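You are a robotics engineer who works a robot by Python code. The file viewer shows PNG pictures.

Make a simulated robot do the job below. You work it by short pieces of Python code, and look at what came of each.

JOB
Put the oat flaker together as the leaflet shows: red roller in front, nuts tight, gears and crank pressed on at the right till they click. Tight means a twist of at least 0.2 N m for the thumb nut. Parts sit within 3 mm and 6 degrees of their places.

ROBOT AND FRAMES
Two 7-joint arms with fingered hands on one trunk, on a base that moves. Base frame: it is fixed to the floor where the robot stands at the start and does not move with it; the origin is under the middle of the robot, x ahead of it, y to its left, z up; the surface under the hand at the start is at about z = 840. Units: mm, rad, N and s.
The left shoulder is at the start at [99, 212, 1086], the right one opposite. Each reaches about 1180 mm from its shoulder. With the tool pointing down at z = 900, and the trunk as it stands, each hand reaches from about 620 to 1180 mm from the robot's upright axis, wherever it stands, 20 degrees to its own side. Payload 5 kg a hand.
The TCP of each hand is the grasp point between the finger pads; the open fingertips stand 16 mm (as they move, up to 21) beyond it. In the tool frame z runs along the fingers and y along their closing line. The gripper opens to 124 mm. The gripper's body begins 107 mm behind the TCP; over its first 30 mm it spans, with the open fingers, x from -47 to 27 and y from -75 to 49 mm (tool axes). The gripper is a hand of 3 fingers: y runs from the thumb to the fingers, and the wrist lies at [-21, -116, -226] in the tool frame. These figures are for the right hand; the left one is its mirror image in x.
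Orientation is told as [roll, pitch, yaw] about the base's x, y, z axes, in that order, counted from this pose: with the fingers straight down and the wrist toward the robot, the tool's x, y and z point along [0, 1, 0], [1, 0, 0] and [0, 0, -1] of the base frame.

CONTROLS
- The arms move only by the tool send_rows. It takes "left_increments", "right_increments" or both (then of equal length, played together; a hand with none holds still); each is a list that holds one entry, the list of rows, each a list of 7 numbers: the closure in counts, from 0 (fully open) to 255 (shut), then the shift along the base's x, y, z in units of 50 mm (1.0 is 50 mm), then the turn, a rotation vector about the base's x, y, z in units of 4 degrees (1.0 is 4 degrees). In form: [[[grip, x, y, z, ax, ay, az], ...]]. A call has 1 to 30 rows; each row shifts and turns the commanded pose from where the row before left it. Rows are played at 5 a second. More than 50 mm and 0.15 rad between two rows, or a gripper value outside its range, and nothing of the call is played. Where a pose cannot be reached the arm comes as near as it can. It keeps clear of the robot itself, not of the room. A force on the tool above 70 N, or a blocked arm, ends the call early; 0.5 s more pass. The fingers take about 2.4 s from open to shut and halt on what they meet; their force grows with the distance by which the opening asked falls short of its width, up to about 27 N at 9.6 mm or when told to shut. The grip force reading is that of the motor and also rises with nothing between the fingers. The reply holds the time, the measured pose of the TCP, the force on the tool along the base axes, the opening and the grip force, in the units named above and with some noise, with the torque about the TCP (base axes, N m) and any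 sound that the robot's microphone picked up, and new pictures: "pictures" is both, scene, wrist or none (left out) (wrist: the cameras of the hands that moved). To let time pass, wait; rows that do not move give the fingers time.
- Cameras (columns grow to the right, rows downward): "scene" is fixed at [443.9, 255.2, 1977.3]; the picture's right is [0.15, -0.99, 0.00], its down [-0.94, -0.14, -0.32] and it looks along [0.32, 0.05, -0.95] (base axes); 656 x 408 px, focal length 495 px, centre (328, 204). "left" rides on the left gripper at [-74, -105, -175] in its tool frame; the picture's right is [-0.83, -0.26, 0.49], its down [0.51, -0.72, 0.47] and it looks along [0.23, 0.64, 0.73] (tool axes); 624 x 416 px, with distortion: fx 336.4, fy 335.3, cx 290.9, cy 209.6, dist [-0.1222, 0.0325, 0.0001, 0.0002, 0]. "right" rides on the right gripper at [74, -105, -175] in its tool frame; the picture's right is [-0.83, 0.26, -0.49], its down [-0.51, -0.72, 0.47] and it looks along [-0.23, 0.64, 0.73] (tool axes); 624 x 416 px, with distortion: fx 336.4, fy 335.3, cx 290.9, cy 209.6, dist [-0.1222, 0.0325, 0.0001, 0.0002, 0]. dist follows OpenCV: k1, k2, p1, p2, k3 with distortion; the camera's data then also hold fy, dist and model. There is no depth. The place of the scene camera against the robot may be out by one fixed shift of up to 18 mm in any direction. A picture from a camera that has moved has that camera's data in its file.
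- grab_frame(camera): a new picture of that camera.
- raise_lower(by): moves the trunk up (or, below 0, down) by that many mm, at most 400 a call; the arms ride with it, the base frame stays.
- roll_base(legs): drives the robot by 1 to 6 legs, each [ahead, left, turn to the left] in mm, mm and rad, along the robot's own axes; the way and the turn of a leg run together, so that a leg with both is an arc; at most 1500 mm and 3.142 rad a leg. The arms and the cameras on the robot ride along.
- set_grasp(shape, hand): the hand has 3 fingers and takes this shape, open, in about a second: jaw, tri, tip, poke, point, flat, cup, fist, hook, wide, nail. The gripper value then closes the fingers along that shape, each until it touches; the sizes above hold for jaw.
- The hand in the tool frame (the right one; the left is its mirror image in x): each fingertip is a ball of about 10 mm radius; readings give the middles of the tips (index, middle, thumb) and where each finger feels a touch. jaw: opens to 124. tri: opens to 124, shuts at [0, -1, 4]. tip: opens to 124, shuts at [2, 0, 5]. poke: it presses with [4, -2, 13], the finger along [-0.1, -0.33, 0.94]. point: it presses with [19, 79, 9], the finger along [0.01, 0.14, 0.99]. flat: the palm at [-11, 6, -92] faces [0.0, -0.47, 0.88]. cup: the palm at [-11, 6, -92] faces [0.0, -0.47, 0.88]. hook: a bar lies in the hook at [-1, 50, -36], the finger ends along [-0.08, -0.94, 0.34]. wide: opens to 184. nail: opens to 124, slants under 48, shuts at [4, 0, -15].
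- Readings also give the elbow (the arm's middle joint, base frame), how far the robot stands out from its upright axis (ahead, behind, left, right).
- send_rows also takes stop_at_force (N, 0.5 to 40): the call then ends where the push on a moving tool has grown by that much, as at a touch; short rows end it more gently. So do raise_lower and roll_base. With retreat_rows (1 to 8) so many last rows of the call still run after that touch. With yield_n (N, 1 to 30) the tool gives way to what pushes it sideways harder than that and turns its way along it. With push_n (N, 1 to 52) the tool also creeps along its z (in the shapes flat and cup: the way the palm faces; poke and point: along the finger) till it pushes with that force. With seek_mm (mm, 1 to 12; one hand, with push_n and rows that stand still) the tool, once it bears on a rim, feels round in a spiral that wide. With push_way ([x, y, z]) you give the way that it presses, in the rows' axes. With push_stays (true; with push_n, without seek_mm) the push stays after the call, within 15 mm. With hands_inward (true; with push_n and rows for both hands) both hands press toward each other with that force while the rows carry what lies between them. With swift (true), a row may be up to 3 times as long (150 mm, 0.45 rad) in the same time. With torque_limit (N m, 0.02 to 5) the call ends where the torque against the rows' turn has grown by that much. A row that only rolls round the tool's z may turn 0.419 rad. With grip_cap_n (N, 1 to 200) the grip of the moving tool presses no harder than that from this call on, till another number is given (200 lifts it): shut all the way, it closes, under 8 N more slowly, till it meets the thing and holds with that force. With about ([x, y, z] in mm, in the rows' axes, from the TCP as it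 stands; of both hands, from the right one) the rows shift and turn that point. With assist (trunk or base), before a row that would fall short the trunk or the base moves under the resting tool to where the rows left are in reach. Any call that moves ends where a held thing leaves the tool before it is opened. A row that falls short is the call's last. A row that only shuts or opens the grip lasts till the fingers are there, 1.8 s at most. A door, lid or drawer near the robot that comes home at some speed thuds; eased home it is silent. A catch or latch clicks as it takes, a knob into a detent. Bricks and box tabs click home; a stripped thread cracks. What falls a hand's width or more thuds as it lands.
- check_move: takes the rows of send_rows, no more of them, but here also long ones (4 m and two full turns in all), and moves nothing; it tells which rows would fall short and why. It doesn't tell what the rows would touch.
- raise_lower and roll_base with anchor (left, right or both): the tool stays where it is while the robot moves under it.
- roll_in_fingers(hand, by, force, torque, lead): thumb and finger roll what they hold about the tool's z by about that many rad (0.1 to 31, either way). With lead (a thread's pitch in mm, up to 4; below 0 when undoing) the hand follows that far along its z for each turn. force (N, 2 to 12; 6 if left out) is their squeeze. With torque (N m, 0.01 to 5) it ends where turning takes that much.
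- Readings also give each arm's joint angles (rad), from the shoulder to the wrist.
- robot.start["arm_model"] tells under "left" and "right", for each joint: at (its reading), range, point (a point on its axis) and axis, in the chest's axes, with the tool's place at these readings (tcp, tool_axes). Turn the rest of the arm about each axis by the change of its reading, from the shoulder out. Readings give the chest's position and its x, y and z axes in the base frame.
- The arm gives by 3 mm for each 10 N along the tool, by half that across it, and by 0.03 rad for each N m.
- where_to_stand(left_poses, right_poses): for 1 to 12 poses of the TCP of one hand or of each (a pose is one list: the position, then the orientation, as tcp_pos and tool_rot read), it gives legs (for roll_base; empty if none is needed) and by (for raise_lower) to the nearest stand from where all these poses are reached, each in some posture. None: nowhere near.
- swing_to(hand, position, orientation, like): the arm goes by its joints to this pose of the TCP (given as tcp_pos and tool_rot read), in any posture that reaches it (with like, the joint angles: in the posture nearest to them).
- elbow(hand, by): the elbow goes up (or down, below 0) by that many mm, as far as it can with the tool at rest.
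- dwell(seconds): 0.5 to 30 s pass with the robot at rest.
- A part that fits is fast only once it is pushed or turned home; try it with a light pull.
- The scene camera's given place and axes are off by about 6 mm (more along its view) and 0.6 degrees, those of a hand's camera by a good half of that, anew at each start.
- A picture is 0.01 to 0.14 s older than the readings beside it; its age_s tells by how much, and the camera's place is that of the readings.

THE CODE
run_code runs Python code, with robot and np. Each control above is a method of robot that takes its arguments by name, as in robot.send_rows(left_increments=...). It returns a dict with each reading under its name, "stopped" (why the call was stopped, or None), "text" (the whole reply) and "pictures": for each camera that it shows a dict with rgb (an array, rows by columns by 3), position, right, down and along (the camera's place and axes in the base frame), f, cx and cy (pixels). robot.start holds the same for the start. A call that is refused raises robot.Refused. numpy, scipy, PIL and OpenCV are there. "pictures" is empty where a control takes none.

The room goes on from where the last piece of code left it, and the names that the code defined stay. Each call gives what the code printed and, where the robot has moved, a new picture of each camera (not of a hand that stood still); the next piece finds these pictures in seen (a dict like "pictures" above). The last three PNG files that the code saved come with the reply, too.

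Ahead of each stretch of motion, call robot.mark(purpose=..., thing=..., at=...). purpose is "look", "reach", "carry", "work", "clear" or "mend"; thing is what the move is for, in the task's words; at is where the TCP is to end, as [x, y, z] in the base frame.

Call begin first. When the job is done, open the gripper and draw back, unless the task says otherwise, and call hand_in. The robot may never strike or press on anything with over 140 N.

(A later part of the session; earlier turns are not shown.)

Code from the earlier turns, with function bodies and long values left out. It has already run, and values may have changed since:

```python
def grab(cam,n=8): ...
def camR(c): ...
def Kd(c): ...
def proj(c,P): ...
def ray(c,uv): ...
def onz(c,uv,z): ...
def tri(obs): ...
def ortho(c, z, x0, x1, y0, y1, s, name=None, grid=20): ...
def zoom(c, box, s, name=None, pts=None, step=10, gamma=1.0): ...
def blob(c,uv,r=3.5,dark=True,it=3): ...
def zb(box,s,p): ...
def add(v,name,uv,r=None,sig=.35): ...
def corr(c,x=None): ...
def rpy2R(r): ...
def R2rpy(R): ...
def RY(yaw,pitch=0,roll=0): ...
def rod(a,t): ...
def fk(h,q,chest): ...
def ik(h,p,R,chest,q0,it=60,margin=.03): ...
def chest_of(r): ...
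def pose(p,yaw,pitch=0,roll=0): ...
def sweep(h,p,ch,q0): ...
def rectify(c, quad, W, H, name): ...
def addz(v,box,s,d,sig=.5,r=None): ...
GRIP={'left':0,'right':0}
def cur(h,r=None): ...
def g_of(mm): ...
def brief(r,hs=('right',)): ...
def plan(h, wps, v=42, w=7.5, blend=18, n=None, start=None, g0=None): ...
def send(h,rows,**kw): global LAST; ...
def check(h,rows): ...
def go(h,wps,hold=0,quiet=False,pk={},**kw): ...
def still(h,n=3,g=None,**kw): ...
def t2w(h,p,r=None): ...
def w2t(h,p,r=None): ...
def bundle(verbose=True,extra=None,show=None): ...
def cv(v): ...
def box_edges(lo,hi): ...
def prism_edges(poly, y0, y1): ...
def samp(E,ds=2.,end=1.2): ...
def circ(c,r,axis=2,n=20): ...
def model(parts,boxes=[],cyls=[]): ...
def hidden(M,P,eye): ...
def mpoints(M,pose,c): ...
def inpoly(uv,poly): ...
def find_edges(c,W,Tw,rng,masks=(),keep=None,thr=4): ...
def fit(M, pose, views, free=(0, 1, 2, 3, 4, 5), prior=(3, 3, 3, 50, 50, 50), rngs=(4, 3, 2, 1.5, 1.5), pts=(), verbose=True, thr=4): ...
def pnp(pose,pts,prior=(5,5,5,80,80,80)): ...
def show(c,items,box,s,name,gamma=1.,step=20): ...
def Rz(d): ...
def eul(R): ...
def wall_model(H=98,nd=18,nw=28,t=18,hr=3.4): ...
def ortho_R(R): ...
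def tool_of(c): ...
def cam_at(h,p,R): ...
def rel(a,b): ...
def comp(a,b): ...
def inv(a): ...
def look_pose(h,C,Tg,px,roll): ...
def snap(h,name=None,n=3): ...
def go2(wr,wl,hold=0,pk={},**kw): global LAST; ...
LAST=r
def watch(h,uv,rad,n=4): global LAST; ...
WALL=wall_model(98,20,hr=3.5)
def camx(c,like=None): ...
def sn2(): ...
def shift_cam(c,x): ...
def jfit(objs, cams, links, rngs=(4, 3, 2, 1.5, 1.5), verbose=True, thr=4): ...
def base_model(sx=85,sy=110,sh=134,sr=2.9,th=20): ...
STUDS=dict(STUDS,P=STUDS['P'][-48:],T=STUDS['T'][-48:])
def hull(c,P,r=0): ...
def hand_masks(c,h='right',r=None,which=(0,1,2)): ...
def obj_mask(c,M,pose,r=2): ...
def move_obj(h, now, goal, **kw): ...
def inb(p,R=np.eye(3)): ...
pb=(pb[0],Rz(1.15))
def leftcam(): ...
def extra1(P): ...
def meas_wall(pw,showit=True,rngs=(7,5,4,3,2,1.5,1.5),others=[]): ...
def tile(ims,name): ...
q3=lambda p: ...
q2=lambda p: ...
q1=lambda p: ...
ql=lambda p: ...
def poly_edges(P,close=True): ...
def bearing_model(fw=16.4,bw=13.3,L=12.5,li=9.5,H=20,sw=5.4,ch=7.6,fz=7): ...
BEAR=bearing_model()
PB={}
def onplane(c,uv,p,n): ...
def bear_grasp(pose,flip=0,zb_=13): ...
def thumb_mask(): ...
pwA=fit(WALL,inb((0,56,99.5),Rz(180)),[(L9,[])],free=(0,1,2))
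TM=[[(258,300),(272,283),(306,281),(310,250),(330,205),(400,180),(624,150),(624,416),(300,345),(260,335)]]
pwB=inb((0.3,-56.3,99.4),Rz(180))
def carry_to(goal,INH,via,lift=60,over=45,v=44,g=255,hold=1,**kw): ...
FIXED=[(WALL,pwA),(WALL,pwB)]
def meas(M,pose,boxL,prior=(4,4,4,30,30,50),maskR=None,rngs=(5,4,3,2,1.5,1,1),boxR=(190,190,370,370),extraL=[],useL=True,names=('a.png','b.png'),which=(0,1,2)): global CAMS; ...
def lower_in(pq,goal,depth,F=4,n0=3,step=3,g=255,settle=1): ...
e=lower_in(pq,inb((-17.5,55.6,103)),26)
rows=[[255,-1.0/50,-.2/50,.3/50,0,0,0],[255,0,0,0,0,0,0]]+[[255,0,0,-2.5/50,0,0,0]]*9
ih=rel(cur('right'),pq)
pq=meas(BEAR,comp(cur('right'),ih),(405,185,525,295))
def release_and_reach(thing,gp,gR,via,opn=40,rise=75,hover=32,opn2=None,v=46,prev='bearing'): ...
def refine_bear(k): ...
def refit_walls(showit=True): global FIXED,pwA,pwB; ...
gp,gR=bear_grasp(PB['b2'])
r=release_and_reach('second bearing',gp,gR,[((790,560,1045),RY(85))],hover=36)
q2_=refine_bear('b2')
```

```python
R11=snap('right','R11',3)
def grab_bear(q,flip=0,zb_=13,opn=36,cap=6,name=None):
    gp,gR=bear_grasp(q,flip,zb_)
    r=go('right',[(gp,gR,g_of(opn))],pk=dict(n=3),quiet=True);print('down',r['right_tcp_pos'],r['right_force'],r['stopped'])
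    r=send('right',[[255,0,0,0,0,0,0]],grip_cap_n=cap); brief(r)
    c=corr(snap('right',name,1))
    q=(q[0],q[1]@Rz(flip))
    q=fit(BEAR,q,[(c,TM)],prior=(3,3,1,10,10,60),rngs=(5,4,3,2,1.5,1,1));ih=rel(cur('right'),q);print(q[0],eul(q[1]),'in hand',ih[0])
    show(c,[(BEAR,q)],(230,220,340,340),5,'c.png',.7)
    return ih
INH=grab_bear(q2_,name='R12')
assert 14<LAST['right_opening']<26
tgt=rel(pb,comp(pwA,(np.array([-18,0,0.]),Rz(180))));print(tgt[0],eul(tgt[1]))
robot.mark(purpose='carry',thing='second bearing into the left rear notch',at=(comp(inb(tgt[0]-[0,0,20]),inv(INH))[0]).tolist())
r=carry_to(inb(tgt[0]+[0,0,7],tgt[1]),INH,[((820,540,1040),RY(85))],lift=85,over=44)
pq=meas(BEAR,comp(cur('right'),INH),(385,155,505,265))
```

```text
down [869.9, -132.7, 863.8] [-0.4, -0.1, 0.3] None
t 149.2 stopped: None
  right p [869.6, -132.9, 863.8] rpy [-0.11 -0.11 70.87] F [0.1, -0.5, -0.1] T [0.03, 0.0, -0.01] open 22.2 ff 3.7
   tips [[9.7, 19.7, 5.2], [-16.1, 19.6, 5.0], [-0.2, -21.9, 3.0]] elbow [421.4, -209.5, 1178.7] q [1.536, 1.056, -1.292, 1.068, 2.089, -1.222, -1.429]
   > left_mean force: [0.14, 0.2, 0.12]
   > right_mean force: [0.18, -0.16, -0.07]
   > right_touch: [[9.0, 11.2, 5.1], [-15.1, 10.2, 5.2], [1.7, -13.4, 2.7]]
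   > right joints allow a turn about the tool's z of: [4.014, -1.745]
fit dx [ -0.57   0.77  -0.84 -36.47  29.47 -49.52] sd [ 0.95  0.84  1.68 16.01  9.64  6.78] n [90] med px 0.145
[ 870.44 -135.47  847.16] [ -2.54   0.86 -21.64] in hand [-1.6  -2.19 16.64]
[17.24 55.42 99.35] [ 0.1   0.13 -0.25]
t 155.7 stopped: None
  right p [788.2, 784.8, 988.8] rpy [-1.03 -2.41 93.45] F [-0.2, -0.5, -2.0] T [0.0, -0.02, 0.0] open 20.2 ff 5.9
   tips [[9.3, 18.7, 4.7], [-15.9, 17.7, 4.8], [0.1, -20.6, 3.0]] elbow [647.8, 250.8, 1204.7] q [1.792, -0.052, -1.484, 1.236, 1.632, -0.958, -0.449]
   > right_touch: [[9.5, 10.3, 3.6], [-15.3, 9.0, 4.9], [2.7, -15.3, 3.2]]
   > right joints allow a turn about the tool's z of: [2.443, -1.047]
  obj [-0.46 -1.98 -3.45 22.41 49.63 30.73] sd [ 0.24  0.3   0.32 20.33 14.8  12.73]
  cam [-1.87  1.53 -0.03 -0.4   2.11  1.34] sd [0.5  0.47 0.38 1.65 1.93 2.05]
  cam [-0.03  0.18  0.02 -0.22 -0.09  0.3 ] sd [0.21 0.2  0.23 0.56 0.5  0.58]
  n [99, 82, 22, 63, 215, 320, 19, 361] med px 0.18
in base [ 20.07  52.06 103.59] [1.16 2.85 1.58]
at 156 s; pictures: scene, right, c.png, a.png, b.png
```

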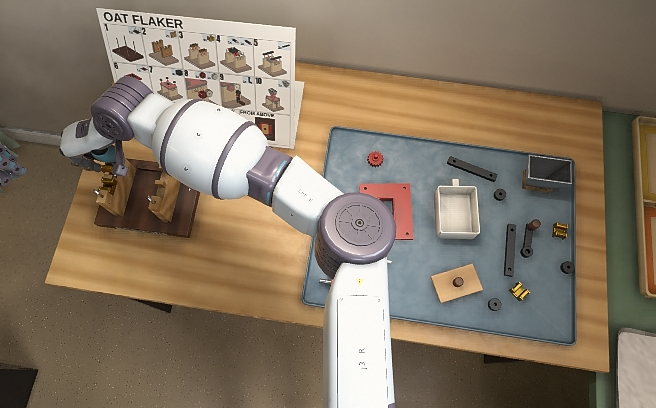

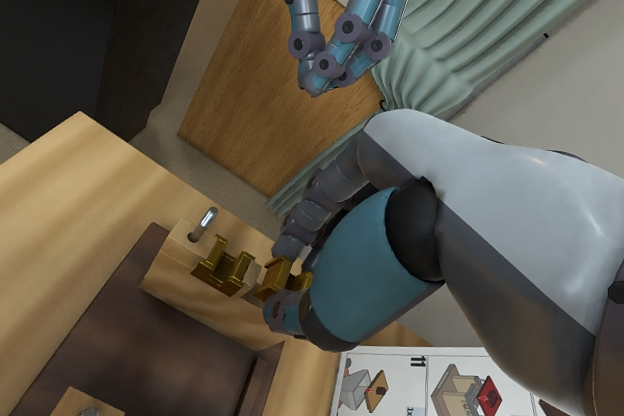

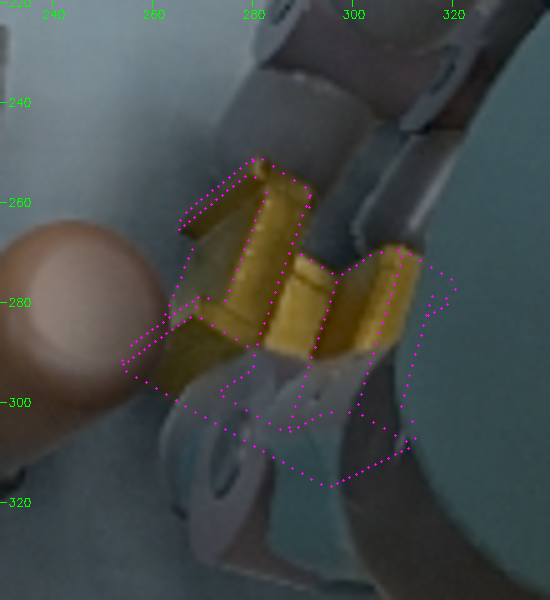

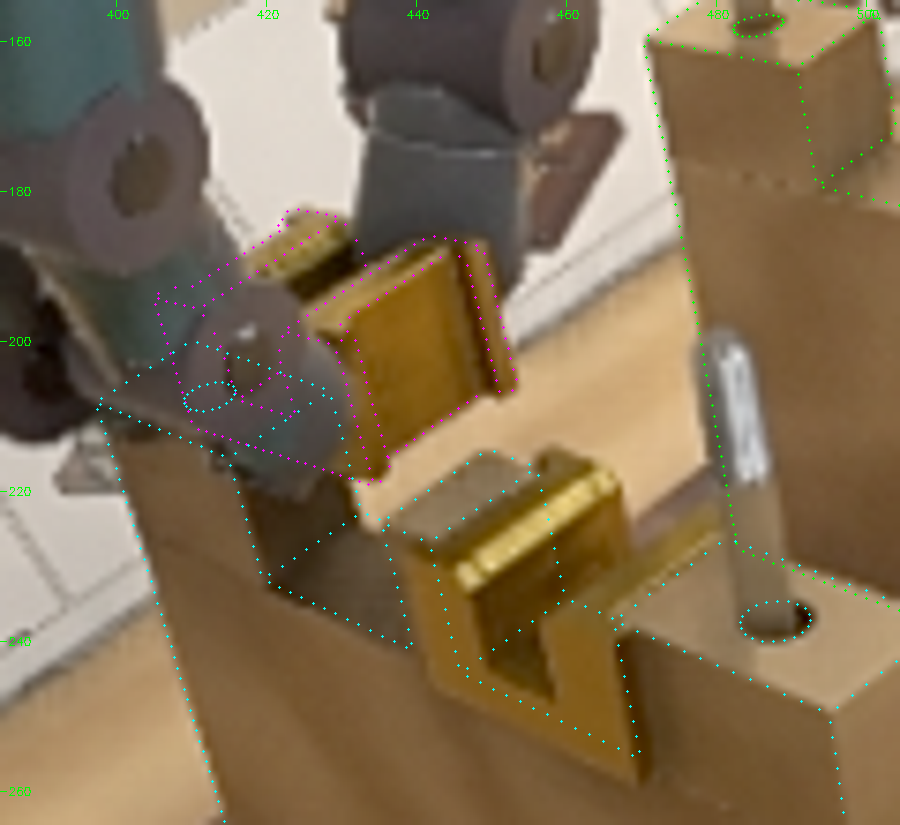

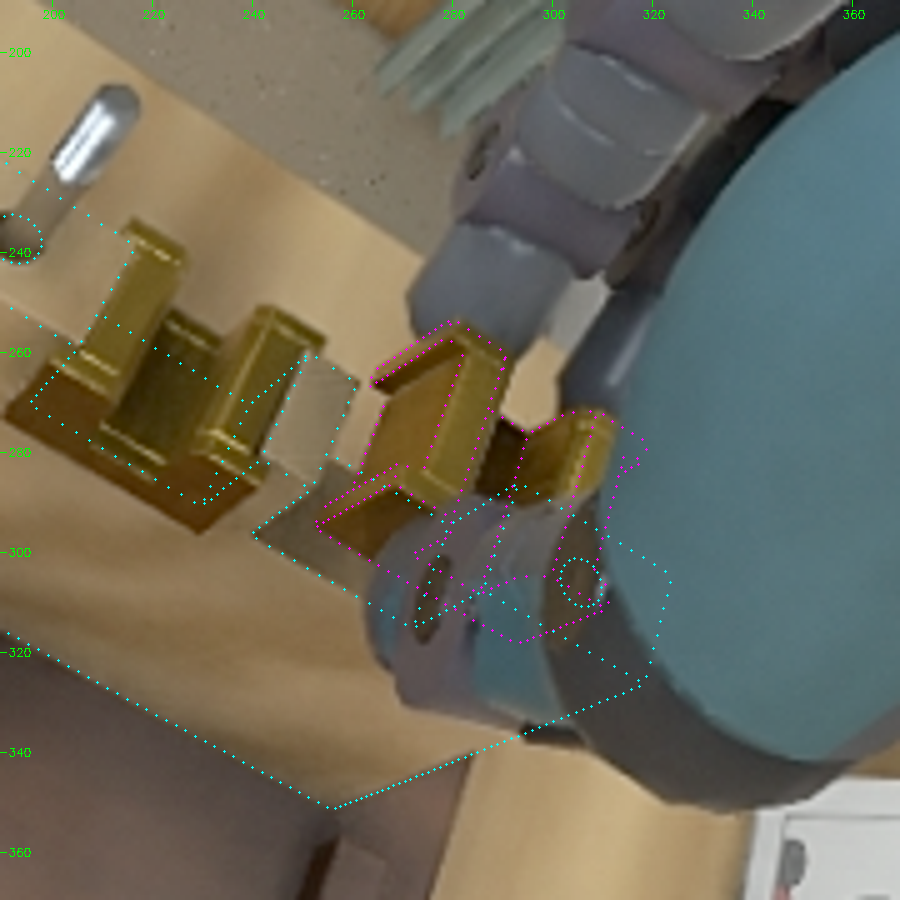

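```python
def errs(pq,goal):
    d=rel(goal,pq);return d[0],eul(d[1])
def seat_bear(pq,tgt,boxL):
    goal=inb(tgt[0]+[0,0,3],tgt[1])
    r=go('right',[move_obj('right',pq,goal)],pk=dict(n=3),hold=1,quiet=True)
    pq=meas(BEAR,goal,boxL,prior=(3,3,3,15,15,25))
    print('err',*errs(pq,goal))
    h=rel(pb,pq)[0][2]-tgt[0][2]
    g2=inb(tgt[0]+[0,0,min(max(h-.5,1.2),2.5)],tgt[1]);g2=(g2[0],pq[1])
    e=lower_in(pq,g2,24,n0=1,step=2.7)
    return meas(BEAR,e,boxL,prior=(3,3,3,15,15,25))
pq=seat_bear(pq,tgt,(385,165,505,275))
```

```text
obj [-0.26  0.62  1.22  6.52  7.09  7.78] sd [ 0.23  0.27  0.31 13.4  11.04 12.12]
  cam [-1.37  1.01  1.25 -1.6   1.91  4.3 ] sd [0.48 0.47 0.48 1.71 2.09 1.9 ]
  cam [ 0.01  0.13  0.03 -0.09 -0.05  0.31] sd [0.21 0.2  0.23 0.56 0.5  0.59]
  n [96, 80, 16, 64, 255, 303, 17, 344] med px 0.18
in base [ 16.99  56.05 103.57] [0.48 0.53 0.19]
err [-0.26  0.63  1.22] [0.38 0.4  0.45]
t 164.7 stopped: stopped in row 11 (right hand): the force on the tool changed by as much as was asked; the commanded pose now lies on the row's line, as far along as the tool got
  right p [781.5, 789.4, 963.2] rpy [-3.72 -1.43 91.85] F [0.5, 1.0, -0.6] T [0.0, 0.0, 0.01] open 18.9 ff 5.9
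   tips [[8.0, 17.1, 4.5], [-15.5, 17.5, 4.3], [-0.4, -20.1, 2.8]] elbow [646.2, 250.5, 1199.4] q [1.787, -0.056, -1.538, 1.265, 1.548, -0.901, -0.37]
   > right_touch: [[8.1, 9.2, 3.9], [-15.3, 9.8, 4.0], [-1.1, -16.4, 2.6]]
   > right joints allow a turn about the tool's z of: [2.269, -1.047]
   > stopped in row 11 (right hand): the force on the tool changed by as much as was asked; the commanded pose now lies on the row's line, as far along as the tool got
  expected in base [14.62 56.87 78.28]
  obj [  1.25  -0.37   1.59  -0.98  -3.09 -12.81] sd [ 0.32  0.32  0.37 13.89 11.65 13.8 ]
  cam [-0.27  1.99  2.9   0.16  0.66  3.51] sd [0.46 0.46 0.45 1.76 2.21 2.01]
  cam [ 0.42 -0.16  0.28 -0.13 -0.06 -0.38] sd [0.22 0.2  0.24 0.57 0.51 0.6 ]
  n [64, 58, 21, 50, 191, 239, 25, 352] med px 0.23
in base [15.86 56.48 79.87] [ 0.36  0.3  -0.66]
at 165 s; pictures: scene, right, a.png, b.png
```

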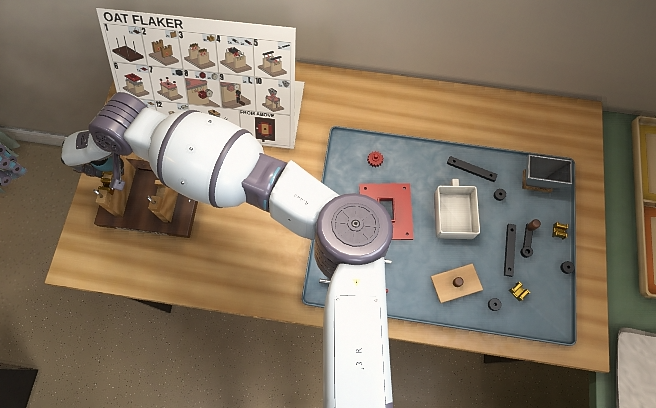

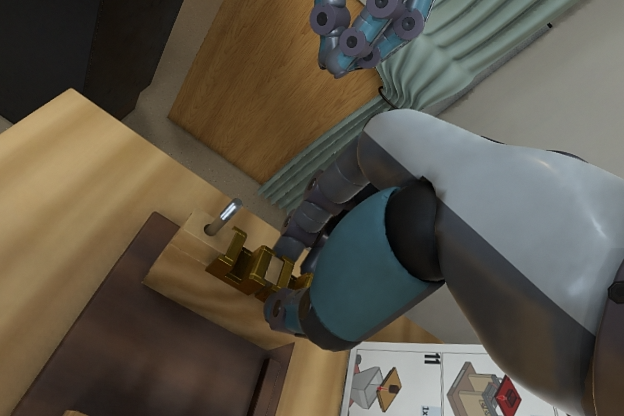

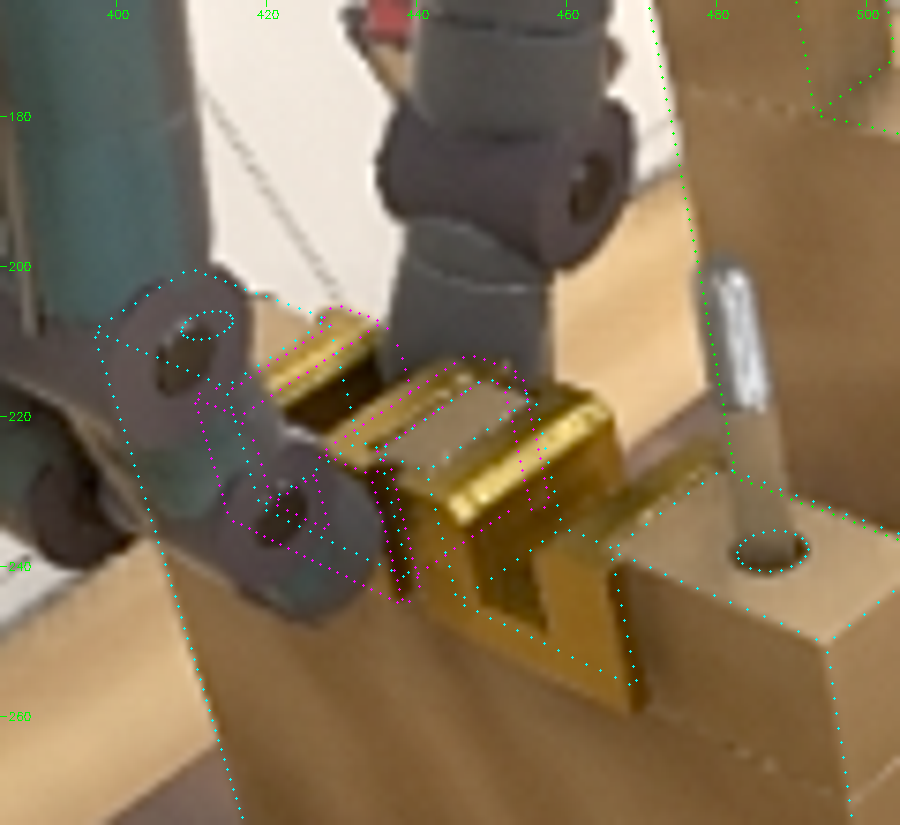

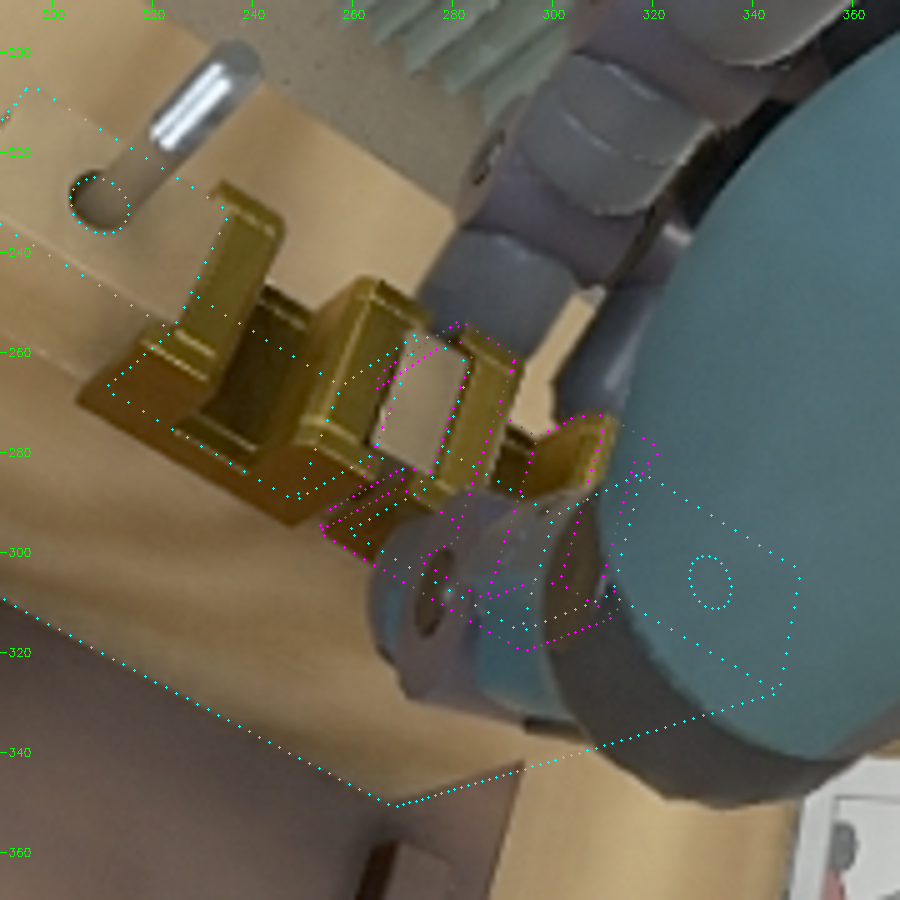

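```python
def bear_grasp(pose,flip=0,zb_=13,oy=2):
    R=RY(eul(pose[1])[2]+90+flip);return pose[0]+[0,0,zb_+4.5]+R@[1.5,oy,0],R
gp,gR=bear_grasp(PB['b3'],zb_=14.5,oy=1)
r=release_and_reach('third bearing',gp,gR,[((790,560,1045),RY(88))],opn=38,opn2=35,hover=30)
q3_=refine_bear('b3');refit_walls()
R13=snap('right','R13',2)
```

```text
released 36.8 [0.3, -1.1, 1.1] None
t 173.3 stopped: None
  right p [830.8, -219.2, 895.1] rpy [ 0.11  0.   85.54] F [0.0, 0.0, 0.4] T [-0.01, 0.01, -0.03] open 35.5 ff 0.0
   tips [[9.0, 26.7, 4.6], [-15.1, 27.3, 5.7], [0.1, -27.8, 4.9]] elbow [426.7, -208.1, 1196.0] q [1.588, 1.052, -1.293, 0.86, 2.105, -1.524, -1.778]
   > right joints allow a turn about the tool's z of: [4.363, -1.396]
fit dx [ 0.68  0.28  0.    0.    0.   -0.2 ] sd [0.08 0.12 5.44] n [155] med px 0.25
[ 831.57 -218.09  848.  ] [ 0.    0.   -4.58]
wall [-0.7  56.   99.37] [ -0.16  -0.1  179.74]
wall [  0.4  -56.55  99.45] [ -0.05  -0.07 179.73]
at 176 s; pictures: scene, right, a.png, b.png
```

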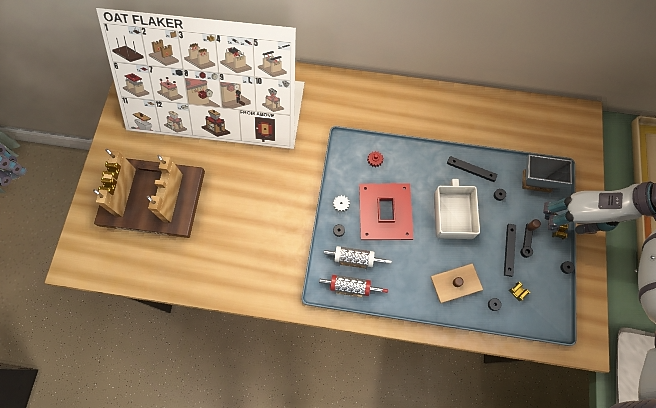

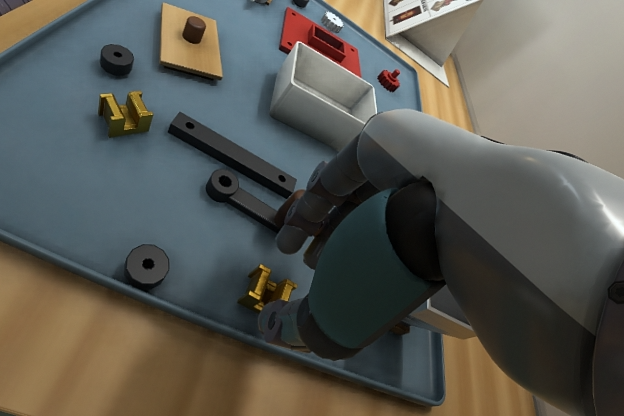

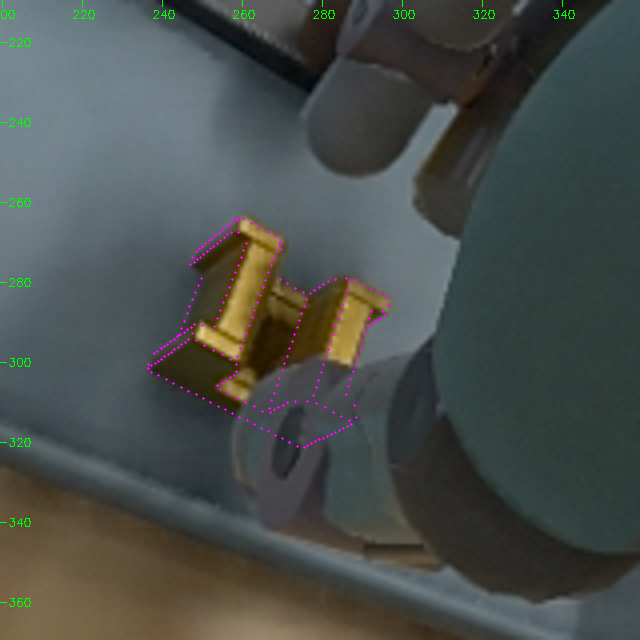

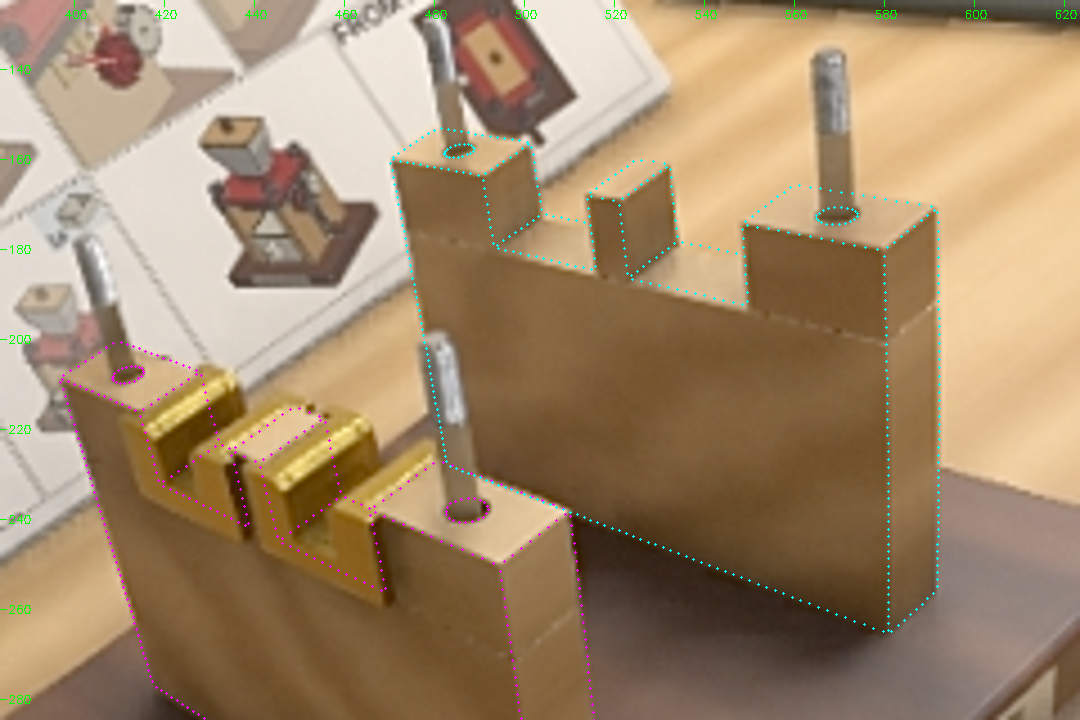

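```python
def grab_bear(q,flip=0,zb_=13,opn=36,cap=6,name=None,oy=2,soft=False):
    gp,gR=bear_grasp(q,flip,zb_,oy)
    r=go('right',[(gp,gR,g_of(opn))],pk=dict(n=5 if soft else 3),quiet=True,**(dict(stop_at_force=2.5) if soft else {}));print('down',r['right_tcp_pos'],r['right_force'],r['stopped'])
    if r['stopped'] and r['right_tcp_pos'][2]>gp[2]+2.5: raise RuntimeError('touched early')
    r=send('right',[[255,0,0,0,0,0,0]],grip_cap_n=cap); brief(r)
    c=corr(snap('right',name,1))
    q=(q[0],q[1]@Rz(flip))
    q=fit(BEAR,q,[(c,TM)],free=(0,1,5),prior=(3,3,1,10,10,30),rngs=(5,4,3,2,1.5,1,1));ih=rel(cur('right'),q);print(q[0],eul(q[1]),'in hand',ih[0])
    show(c,[(BEAR,q)],(230,220,340,340),5,'c.png',.7)
    return ih
INH=grab_bear(q3_,zb_=14.5,oy=1.5,opn=34,soft=True)
assert 14<LAST['right_opening']<26
tgt=rel(pb,comp(pwB,(np.array([18,0,0.]),Rz(180))));print(tgt[0],eul(tgt[1]))
robot.mark(purpose='carry',thing='third bearing into the right front notch',at=(comp(inb(tgt[0]-[0,0,20]),inv(INH))[0]).tolist())
r=carry_to(inb(tgt[0]+[0,0,7],tgt[1]),INH,[((790,480,1025),RY(88))],lift=90,over=40)
pq=meas(BEAR,comp(cur('right'),INH),(480,110,600,220),prior=(4,4,4,20,20,30))
```

```text
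down [829.1, -216.5, 869.5] [-0.2, 2.0, 0.2] None
t 181.5 stopped: None
  right p [829.0, -216.6, 869.2] rpy [ 0.11  0.17 85.49] F [-0.3, 0.4, 0.4] T [0.06, 0.06, 0.01] open 19.5 ff 5.8
   tips [[9.1, 20.5, 5.1], [-17.1, 18.5, 4.2], [-0.2, -20.6, 3.9]] elbow [426.3, -204.3, 1183.0] q [1.55, 1.04, -1.285, 0.85, 2.103, -1.497, -1.798]
   > left_mean force: [0.08, -0.11, -0.13]
   > right_mean force: [0.34, 0.08, -0.1]
   > right_touch: [[9.4, 13.5, 4.7], [-15.3, 11.1, 3.3], [1.7, -12.6, 4.3]]
   > right joints allow a turn about the tool's z of: [4.363, -1.222]
fit dx [ -0.15   0.68   0.     0.     0.   -44.92] sd [0.11 0.2  7.84] n [100] med px 0.195
[ 831.42 -217.4   848.  ] [ 0.    0.   -7.16] in hand [-2.52 -0.55 21.2 ]
[-17.6  -56.46  99.47] [ 0.05  0.07 -0.27]
t 187.7 stopped: None
  right p [753.4, 673.8, 992.1] rpy [ 0.    0.11 93.39] F [0.3, 1.3, -0.7] T [0.0, -0.03, 0.0] open 19.1 ff 5.7
   tips [[9.1, 20.5, 5.1], [-17.1, 18.5, 4.2], [-0.2, -20.6, 3.9]] elbow [647.8, 135.3, 1211.3] q [1.803, 0.18, -1.501, 1.545, 1.606, -0.991, -0.339]
   > right_touch: [[9.3, 13.5, 5.0], [-14.7, 11.1, 3.9], [2.2, -13.6, 4.3]]
   > right joints allow a turn about the tool's z of: [3.142, -2.618]
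  obj [ -0.9   -0.11  -1.49  -5.13  -6.24 -14.62] sd [ 0.23  0.33  0.41 16.04 14.11 11.46]
  cam [-1.28 -0.55  0.37 -1.11  1.4   2.69] sd [0.53 0.54 0.5  1.74 1.83 1.61]
  cam [ 0.05  0.1   0.07 -0.05 -0.14  0.03] sd [0.2  0.2  0.23 0.56 0.51 0.59]
  n [89, 40, 14, 52, 166, 384, 250, 300] med px 0.18
in base [-16.77 -55.42 104.34] [-0.23 -0.47 -1.24]
at 188 s; pictures: scene, right, c.png, a.png, b.png
```

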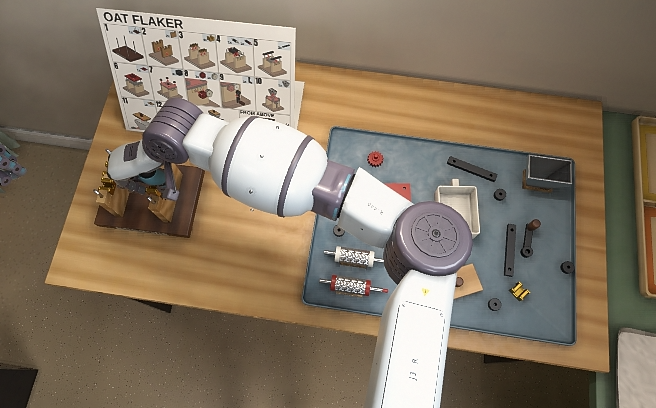

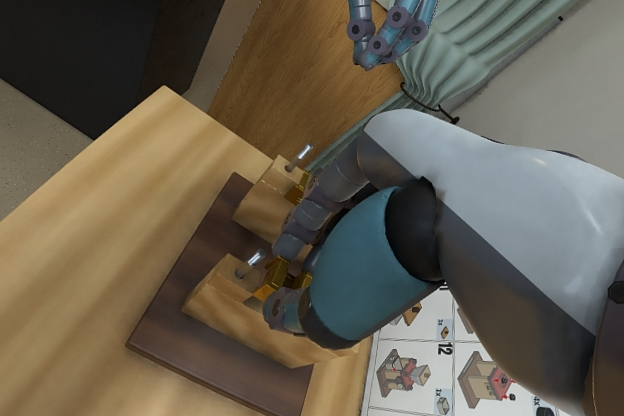

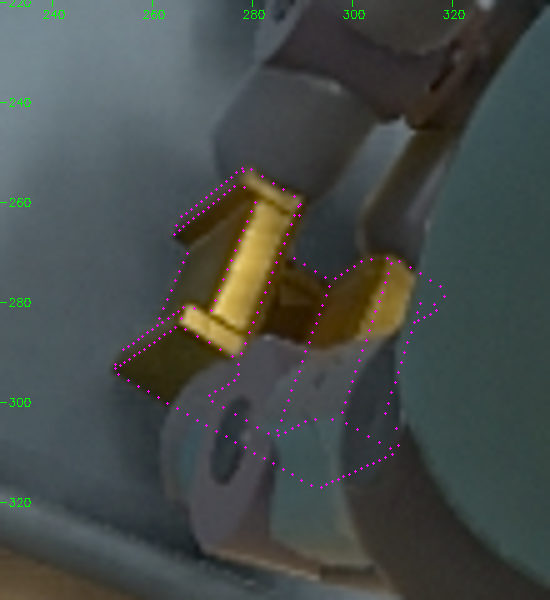

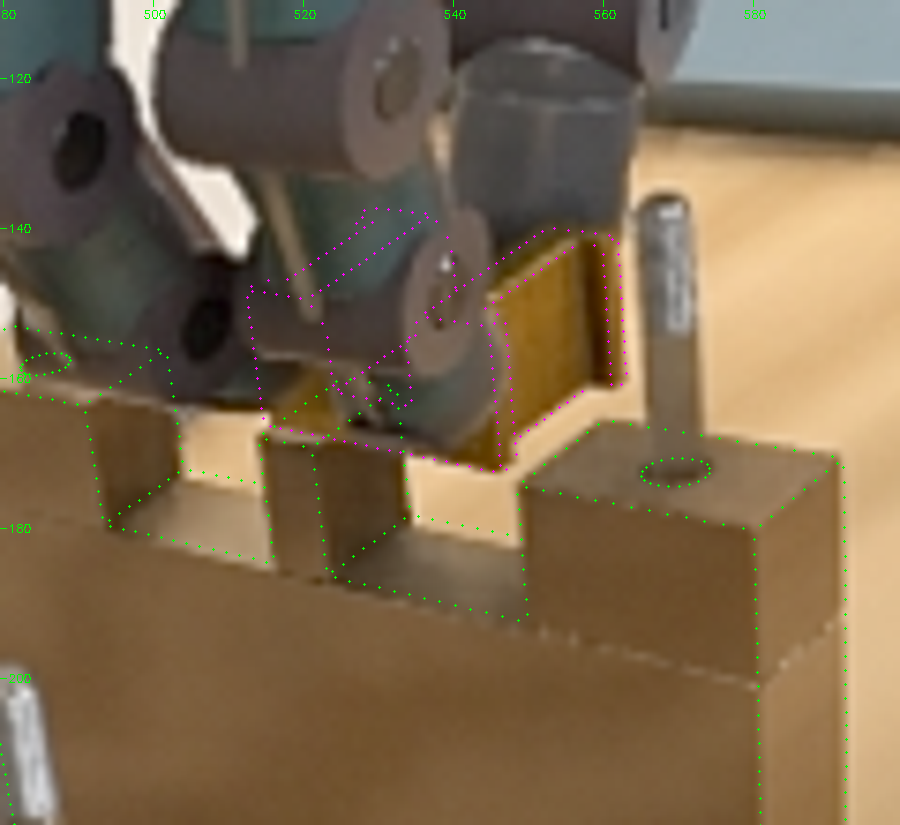

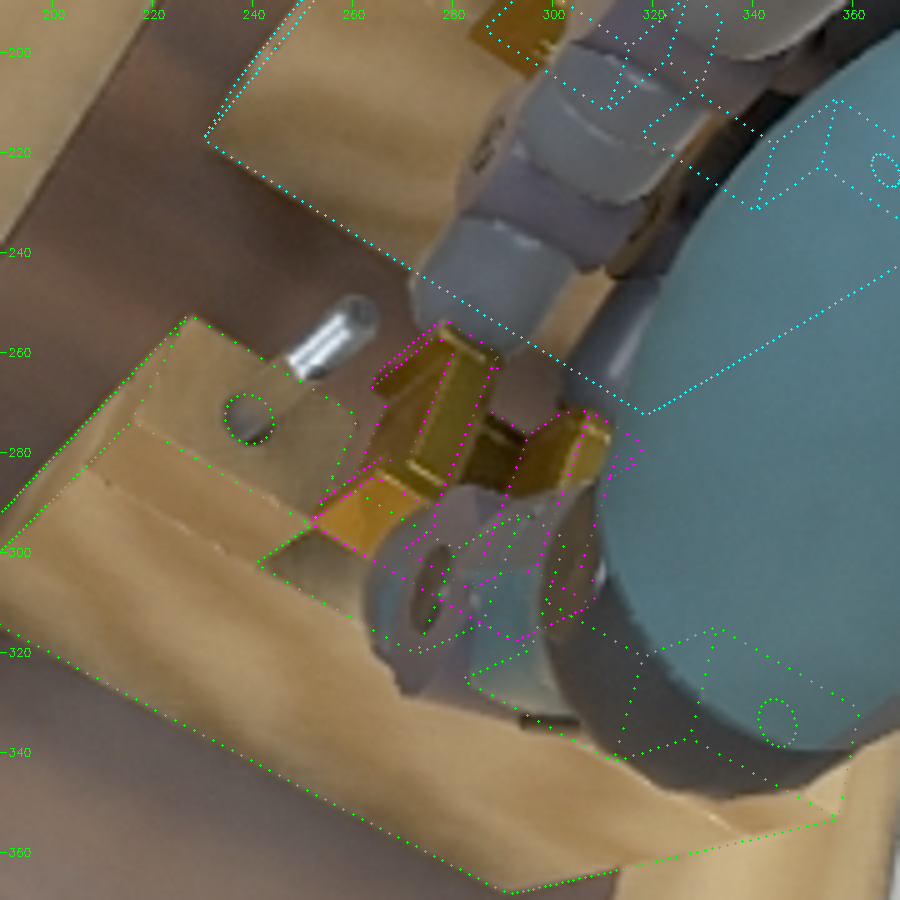

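```python
e=lower_in(pq,inb(tgt[0]+[0,0,2.8],tgt[1]),25,n0=2,step=2.7)
pq=meas(BEAR,e,(480,120,600,230),prior=(3,3,3,15,15,25))
```

```text
t 192.2 stopped: stopped in row 7 (right hand): the force on the tool changed by as much as was asked; the commanded pose now lies on the row's line, as far along as the tool got
  right p [751.0, 672.8, 988.1] rpy [ 0.52 -0.23 94.42] F [1.0, 0.0, -0.4] T [-0.01, 0.0, -0.01] open 19.1 ff 6.8
   tips [[9.1, 20.5, 5.1], [-17.1, 18.5, 4.2], [-0.2, -20.6, 3.9]] elbow [647.2, 136.0, 1203.7] q [1.787, 0.187, -1.492, 1.541, 1.621, -0.997, -0.372]
   > right_touch: [[9.0, 13.0, 5.4], [-14.4, 11.3, 4.2], [0.5, -12.6, 4.1]]
   > right joints allow a turn about the tool's z of: [3.316, -2.618]
   > stopped in row 7 (right hand): the force on the tool changed by as much as was asked; the commanded pose now lies on the row's line, as far along as the tool got
  expected in base [-19.39 -56.21 100.33]
  obj [ 1.56 -1.9   0.32 -0.41 -1.66  0.78] sd [ 0.23  0.35  0.49 12.98 11.98 10.95]
  cam [-0.82  1.95  0.03 -1.26  0.37  1.9 ] sd [0.54 0.57 0.54 1.85 1.86 1.61]
  cam [ 0.07  0.08  0.13 -0.07 -0.36 -0.09] sd [0.2  0.2  0.23 0.56 0.51 0.6 ]
  n [94, 35, 15, 48, 156, 387, 217, 271] med px 0.17
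in base [-17.87 -58.14 100.64] [ 0.05 -0.03 -0.16]
at 193 s; pictures: scene, right, a.png, b.png
```

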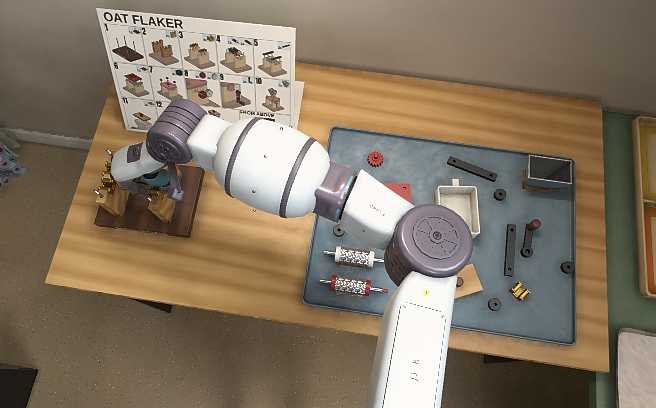

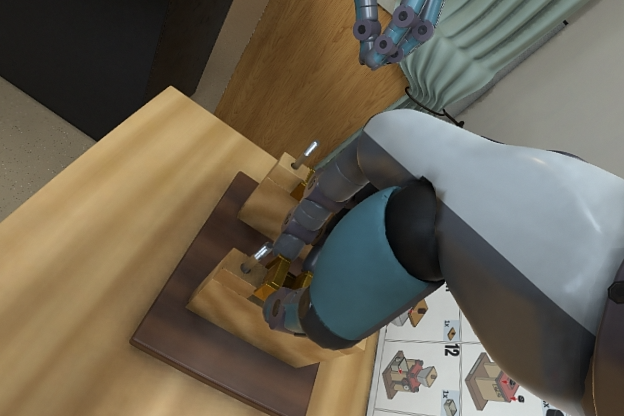

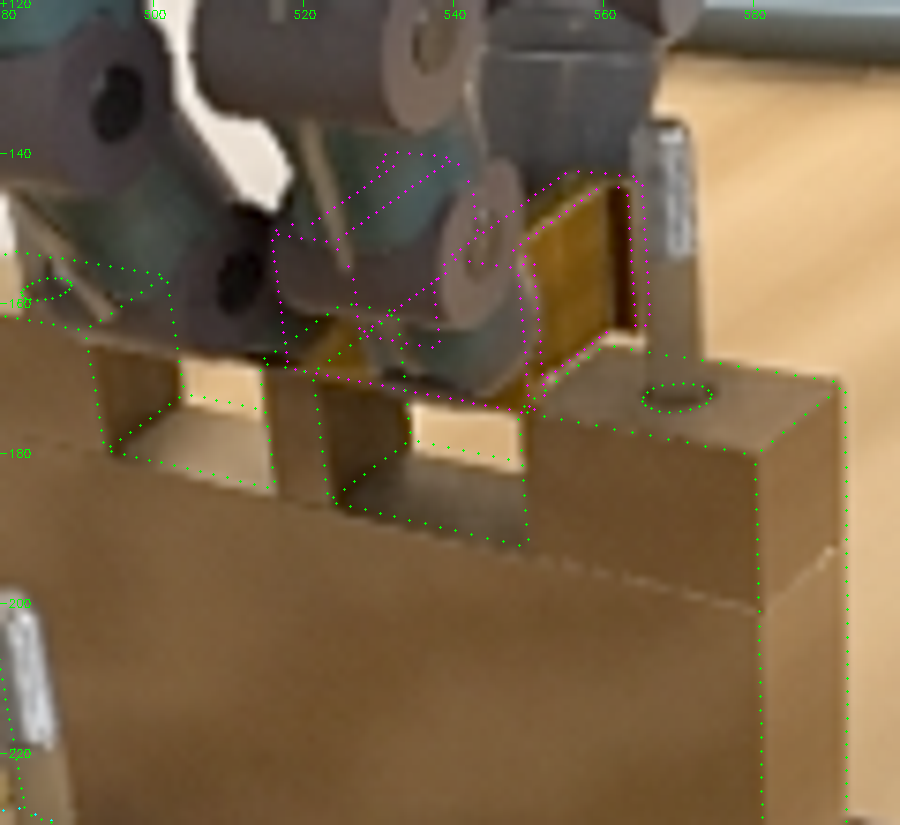

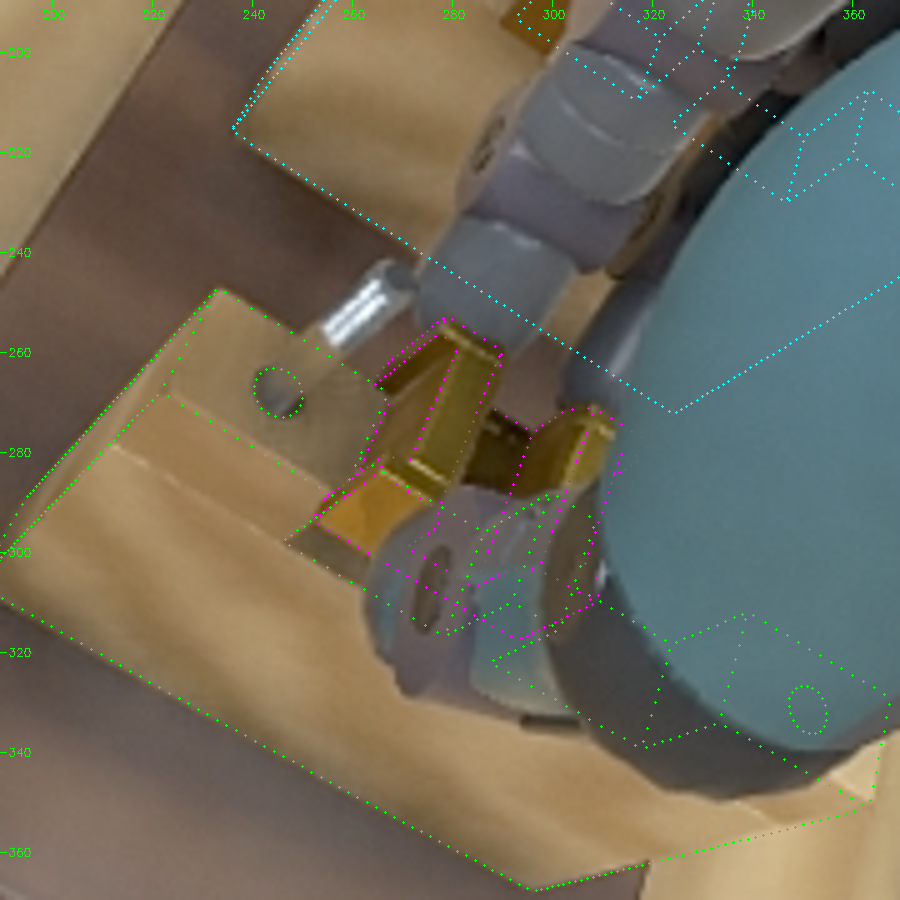

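```python
def nudge(d,n=1,hold=1,h='right'):
    d=np.array(d,float);return send(h,[[GRIP[h]]+(d/50/n).tolist()+[0,0,0]]*n+[[GRIP[h],0,0,0,0,0,0]]*hold)
def align(M,pq,tgt,boxL,tol=.45,prior=(3,3,3,10,10,15),tries=3,dz=0,**kw):
    for i in range(tries):
        d=inb(tgt[0])[0]-pq[0];d[2]=dz if i==0 else 0
        if np.abs(d[:2]).max()<tol: break
        nudge(d);pq=meas(M,(pq[0]+d,pq[1]),boxL,prior=prior,**kw)
    return pq
def down(M,pq,depth,F=4,step=2.7):
    ih=rel(cur('right'),pq);k=int(np.ceil(depth/step))
    r=send('right',[[GRIP['right'],0,0,-depth/k/50,0,0,0]]*k,stop_at_force=F);brief(r)
    e=comp(cur('right'),ih);print('  expected in base',rel(pb,e)[0]);return e
pq=align(BEAR,pq,tgt,(480,120,600,230))
e=down(BEAR,pq,24)
pq=meas(BEAR,e,(480,120,600,230),prior=(3,3,3,15,15,25))
```

```text
obj [-0.22 -0.6   1.02  0.5   0.95 -4.36] sd [ 0.21  0.31  0.48  9.3   8.89 10.  ]
  cam [-0.44  0.72 -0.23 -0.19  1.5   1.81] sd [0.52 0.53 0.5  1.76 1.81 1.61]
  cam [ 0.03  0.13  0.11 -0.12 -0.38 -0.09] sd [0.2  0.2  0.23 0.56 0.51 0.6 ]
  n [99, 39, 17, 46, 162, 385, 218, 262] med px 0.17
in base [-17.84 -57.06 101.66] [ 0.08  0.03 -0.41]
  obj [-0.17 -0.75  1.57  0.39  0.59 -1.62] sd [ 0.21  0.33  0.6   9.3   8.99 10.31]
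  cam [-1.32  0.39  0.4  -0.31  1.72  1.75] sd [0.55 0.55 0.5  1.78 1.87 1.61]
  cam [ 0.06  0.1   0.11 -0.08 -0.34 -0.15] sd [0.2  0.2  0.23 0.56 0.51 0.6 ]
  n [100, 44, 17, 47, 160, 386, 234, 277] med px 0.17
in base [-17.79 -57.21 103.23] [ 0.11  0.06 -0.5 ]
  obj [ 0.92  0.11 -1.37  0.08 -1.18  3.87] sd [ 0.22  0.4   0.67  9.76  8.92 10.82]
  cam [-0.36  0.69  1.13  0.24  1.61  1.64] sd [0.54 0.52 0.49 1.72 1.85 1.57]
  cam [ 0.1   0.04  0.1   0.03 -0.26 -0.16] sd [0.21 0.2  0.23 0.57 0.51 0.6 ]
  n [82, 25, 18, 47, 163, 383, 242, 267] med px 0.18
in base [-16.69 -56.37 101.86] [ 0.11 -0.01 -0.28]
t 204.7 stopped: stopped in row 3 (right hand): the force on the tool changed by as much as was asked; the commanded pose now lies on the row's line, as far along as the tool got
  right p [752.0, 674.3, 986.8] rpy [ 0.52 -0.23 94.42] F [-0.7, -1.0, -1.2] T [0.03, 0.0, -0.03] open 18.8 ff 6.4
   tips [[9.1, 20.5, 5.1], [-17.1, 18.5, 4.2], [-0.2, -20.6, 3.9]] elbow [647.2, 140.8, 1201.2] q [1.784, 0.176, -1.491, 1.531, 1.618, -0.998, -0.375]
   > right_touch: [[9.2, 13.0, 4.9], [-14.8, 10.8, 3.6], [0.9, -12.7, 4.8]]
   > right joints allow a turn about the tool's z of: [3.316, -2.618]
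   > stopped in row 3 (right hand): the force on the tool changed by as much as was asked; the commanded pose now lies on the row's line, as far along as the tool got
  expected in base [-17.11 -57.54 100.45]
  obj [-0.32  0.65  1.54 -0.1  -2.54 20.34] sd [ 0.24  0.4   0.58 14.14 12.26 13.75]
  cam [-0.3   0.44  1.03  0.03  2.39  2.05] sd [0.53 0.52 0.49 1.71 1.82 1.57]
  cam [ 0.05  0.05  0.07  0.02 -0.27 -0.19] sd [0.2  0.2  0.23 0.56 0.51 0.59]
  n [85, 35, 16, 47, 159, 387, 237, 270] med px 0.18
in base [-17.42 -56.89 102.  ] [ 0.16 -0.15  0.88]
at 205 s; pictures: scene, right, a.png, b.png
```

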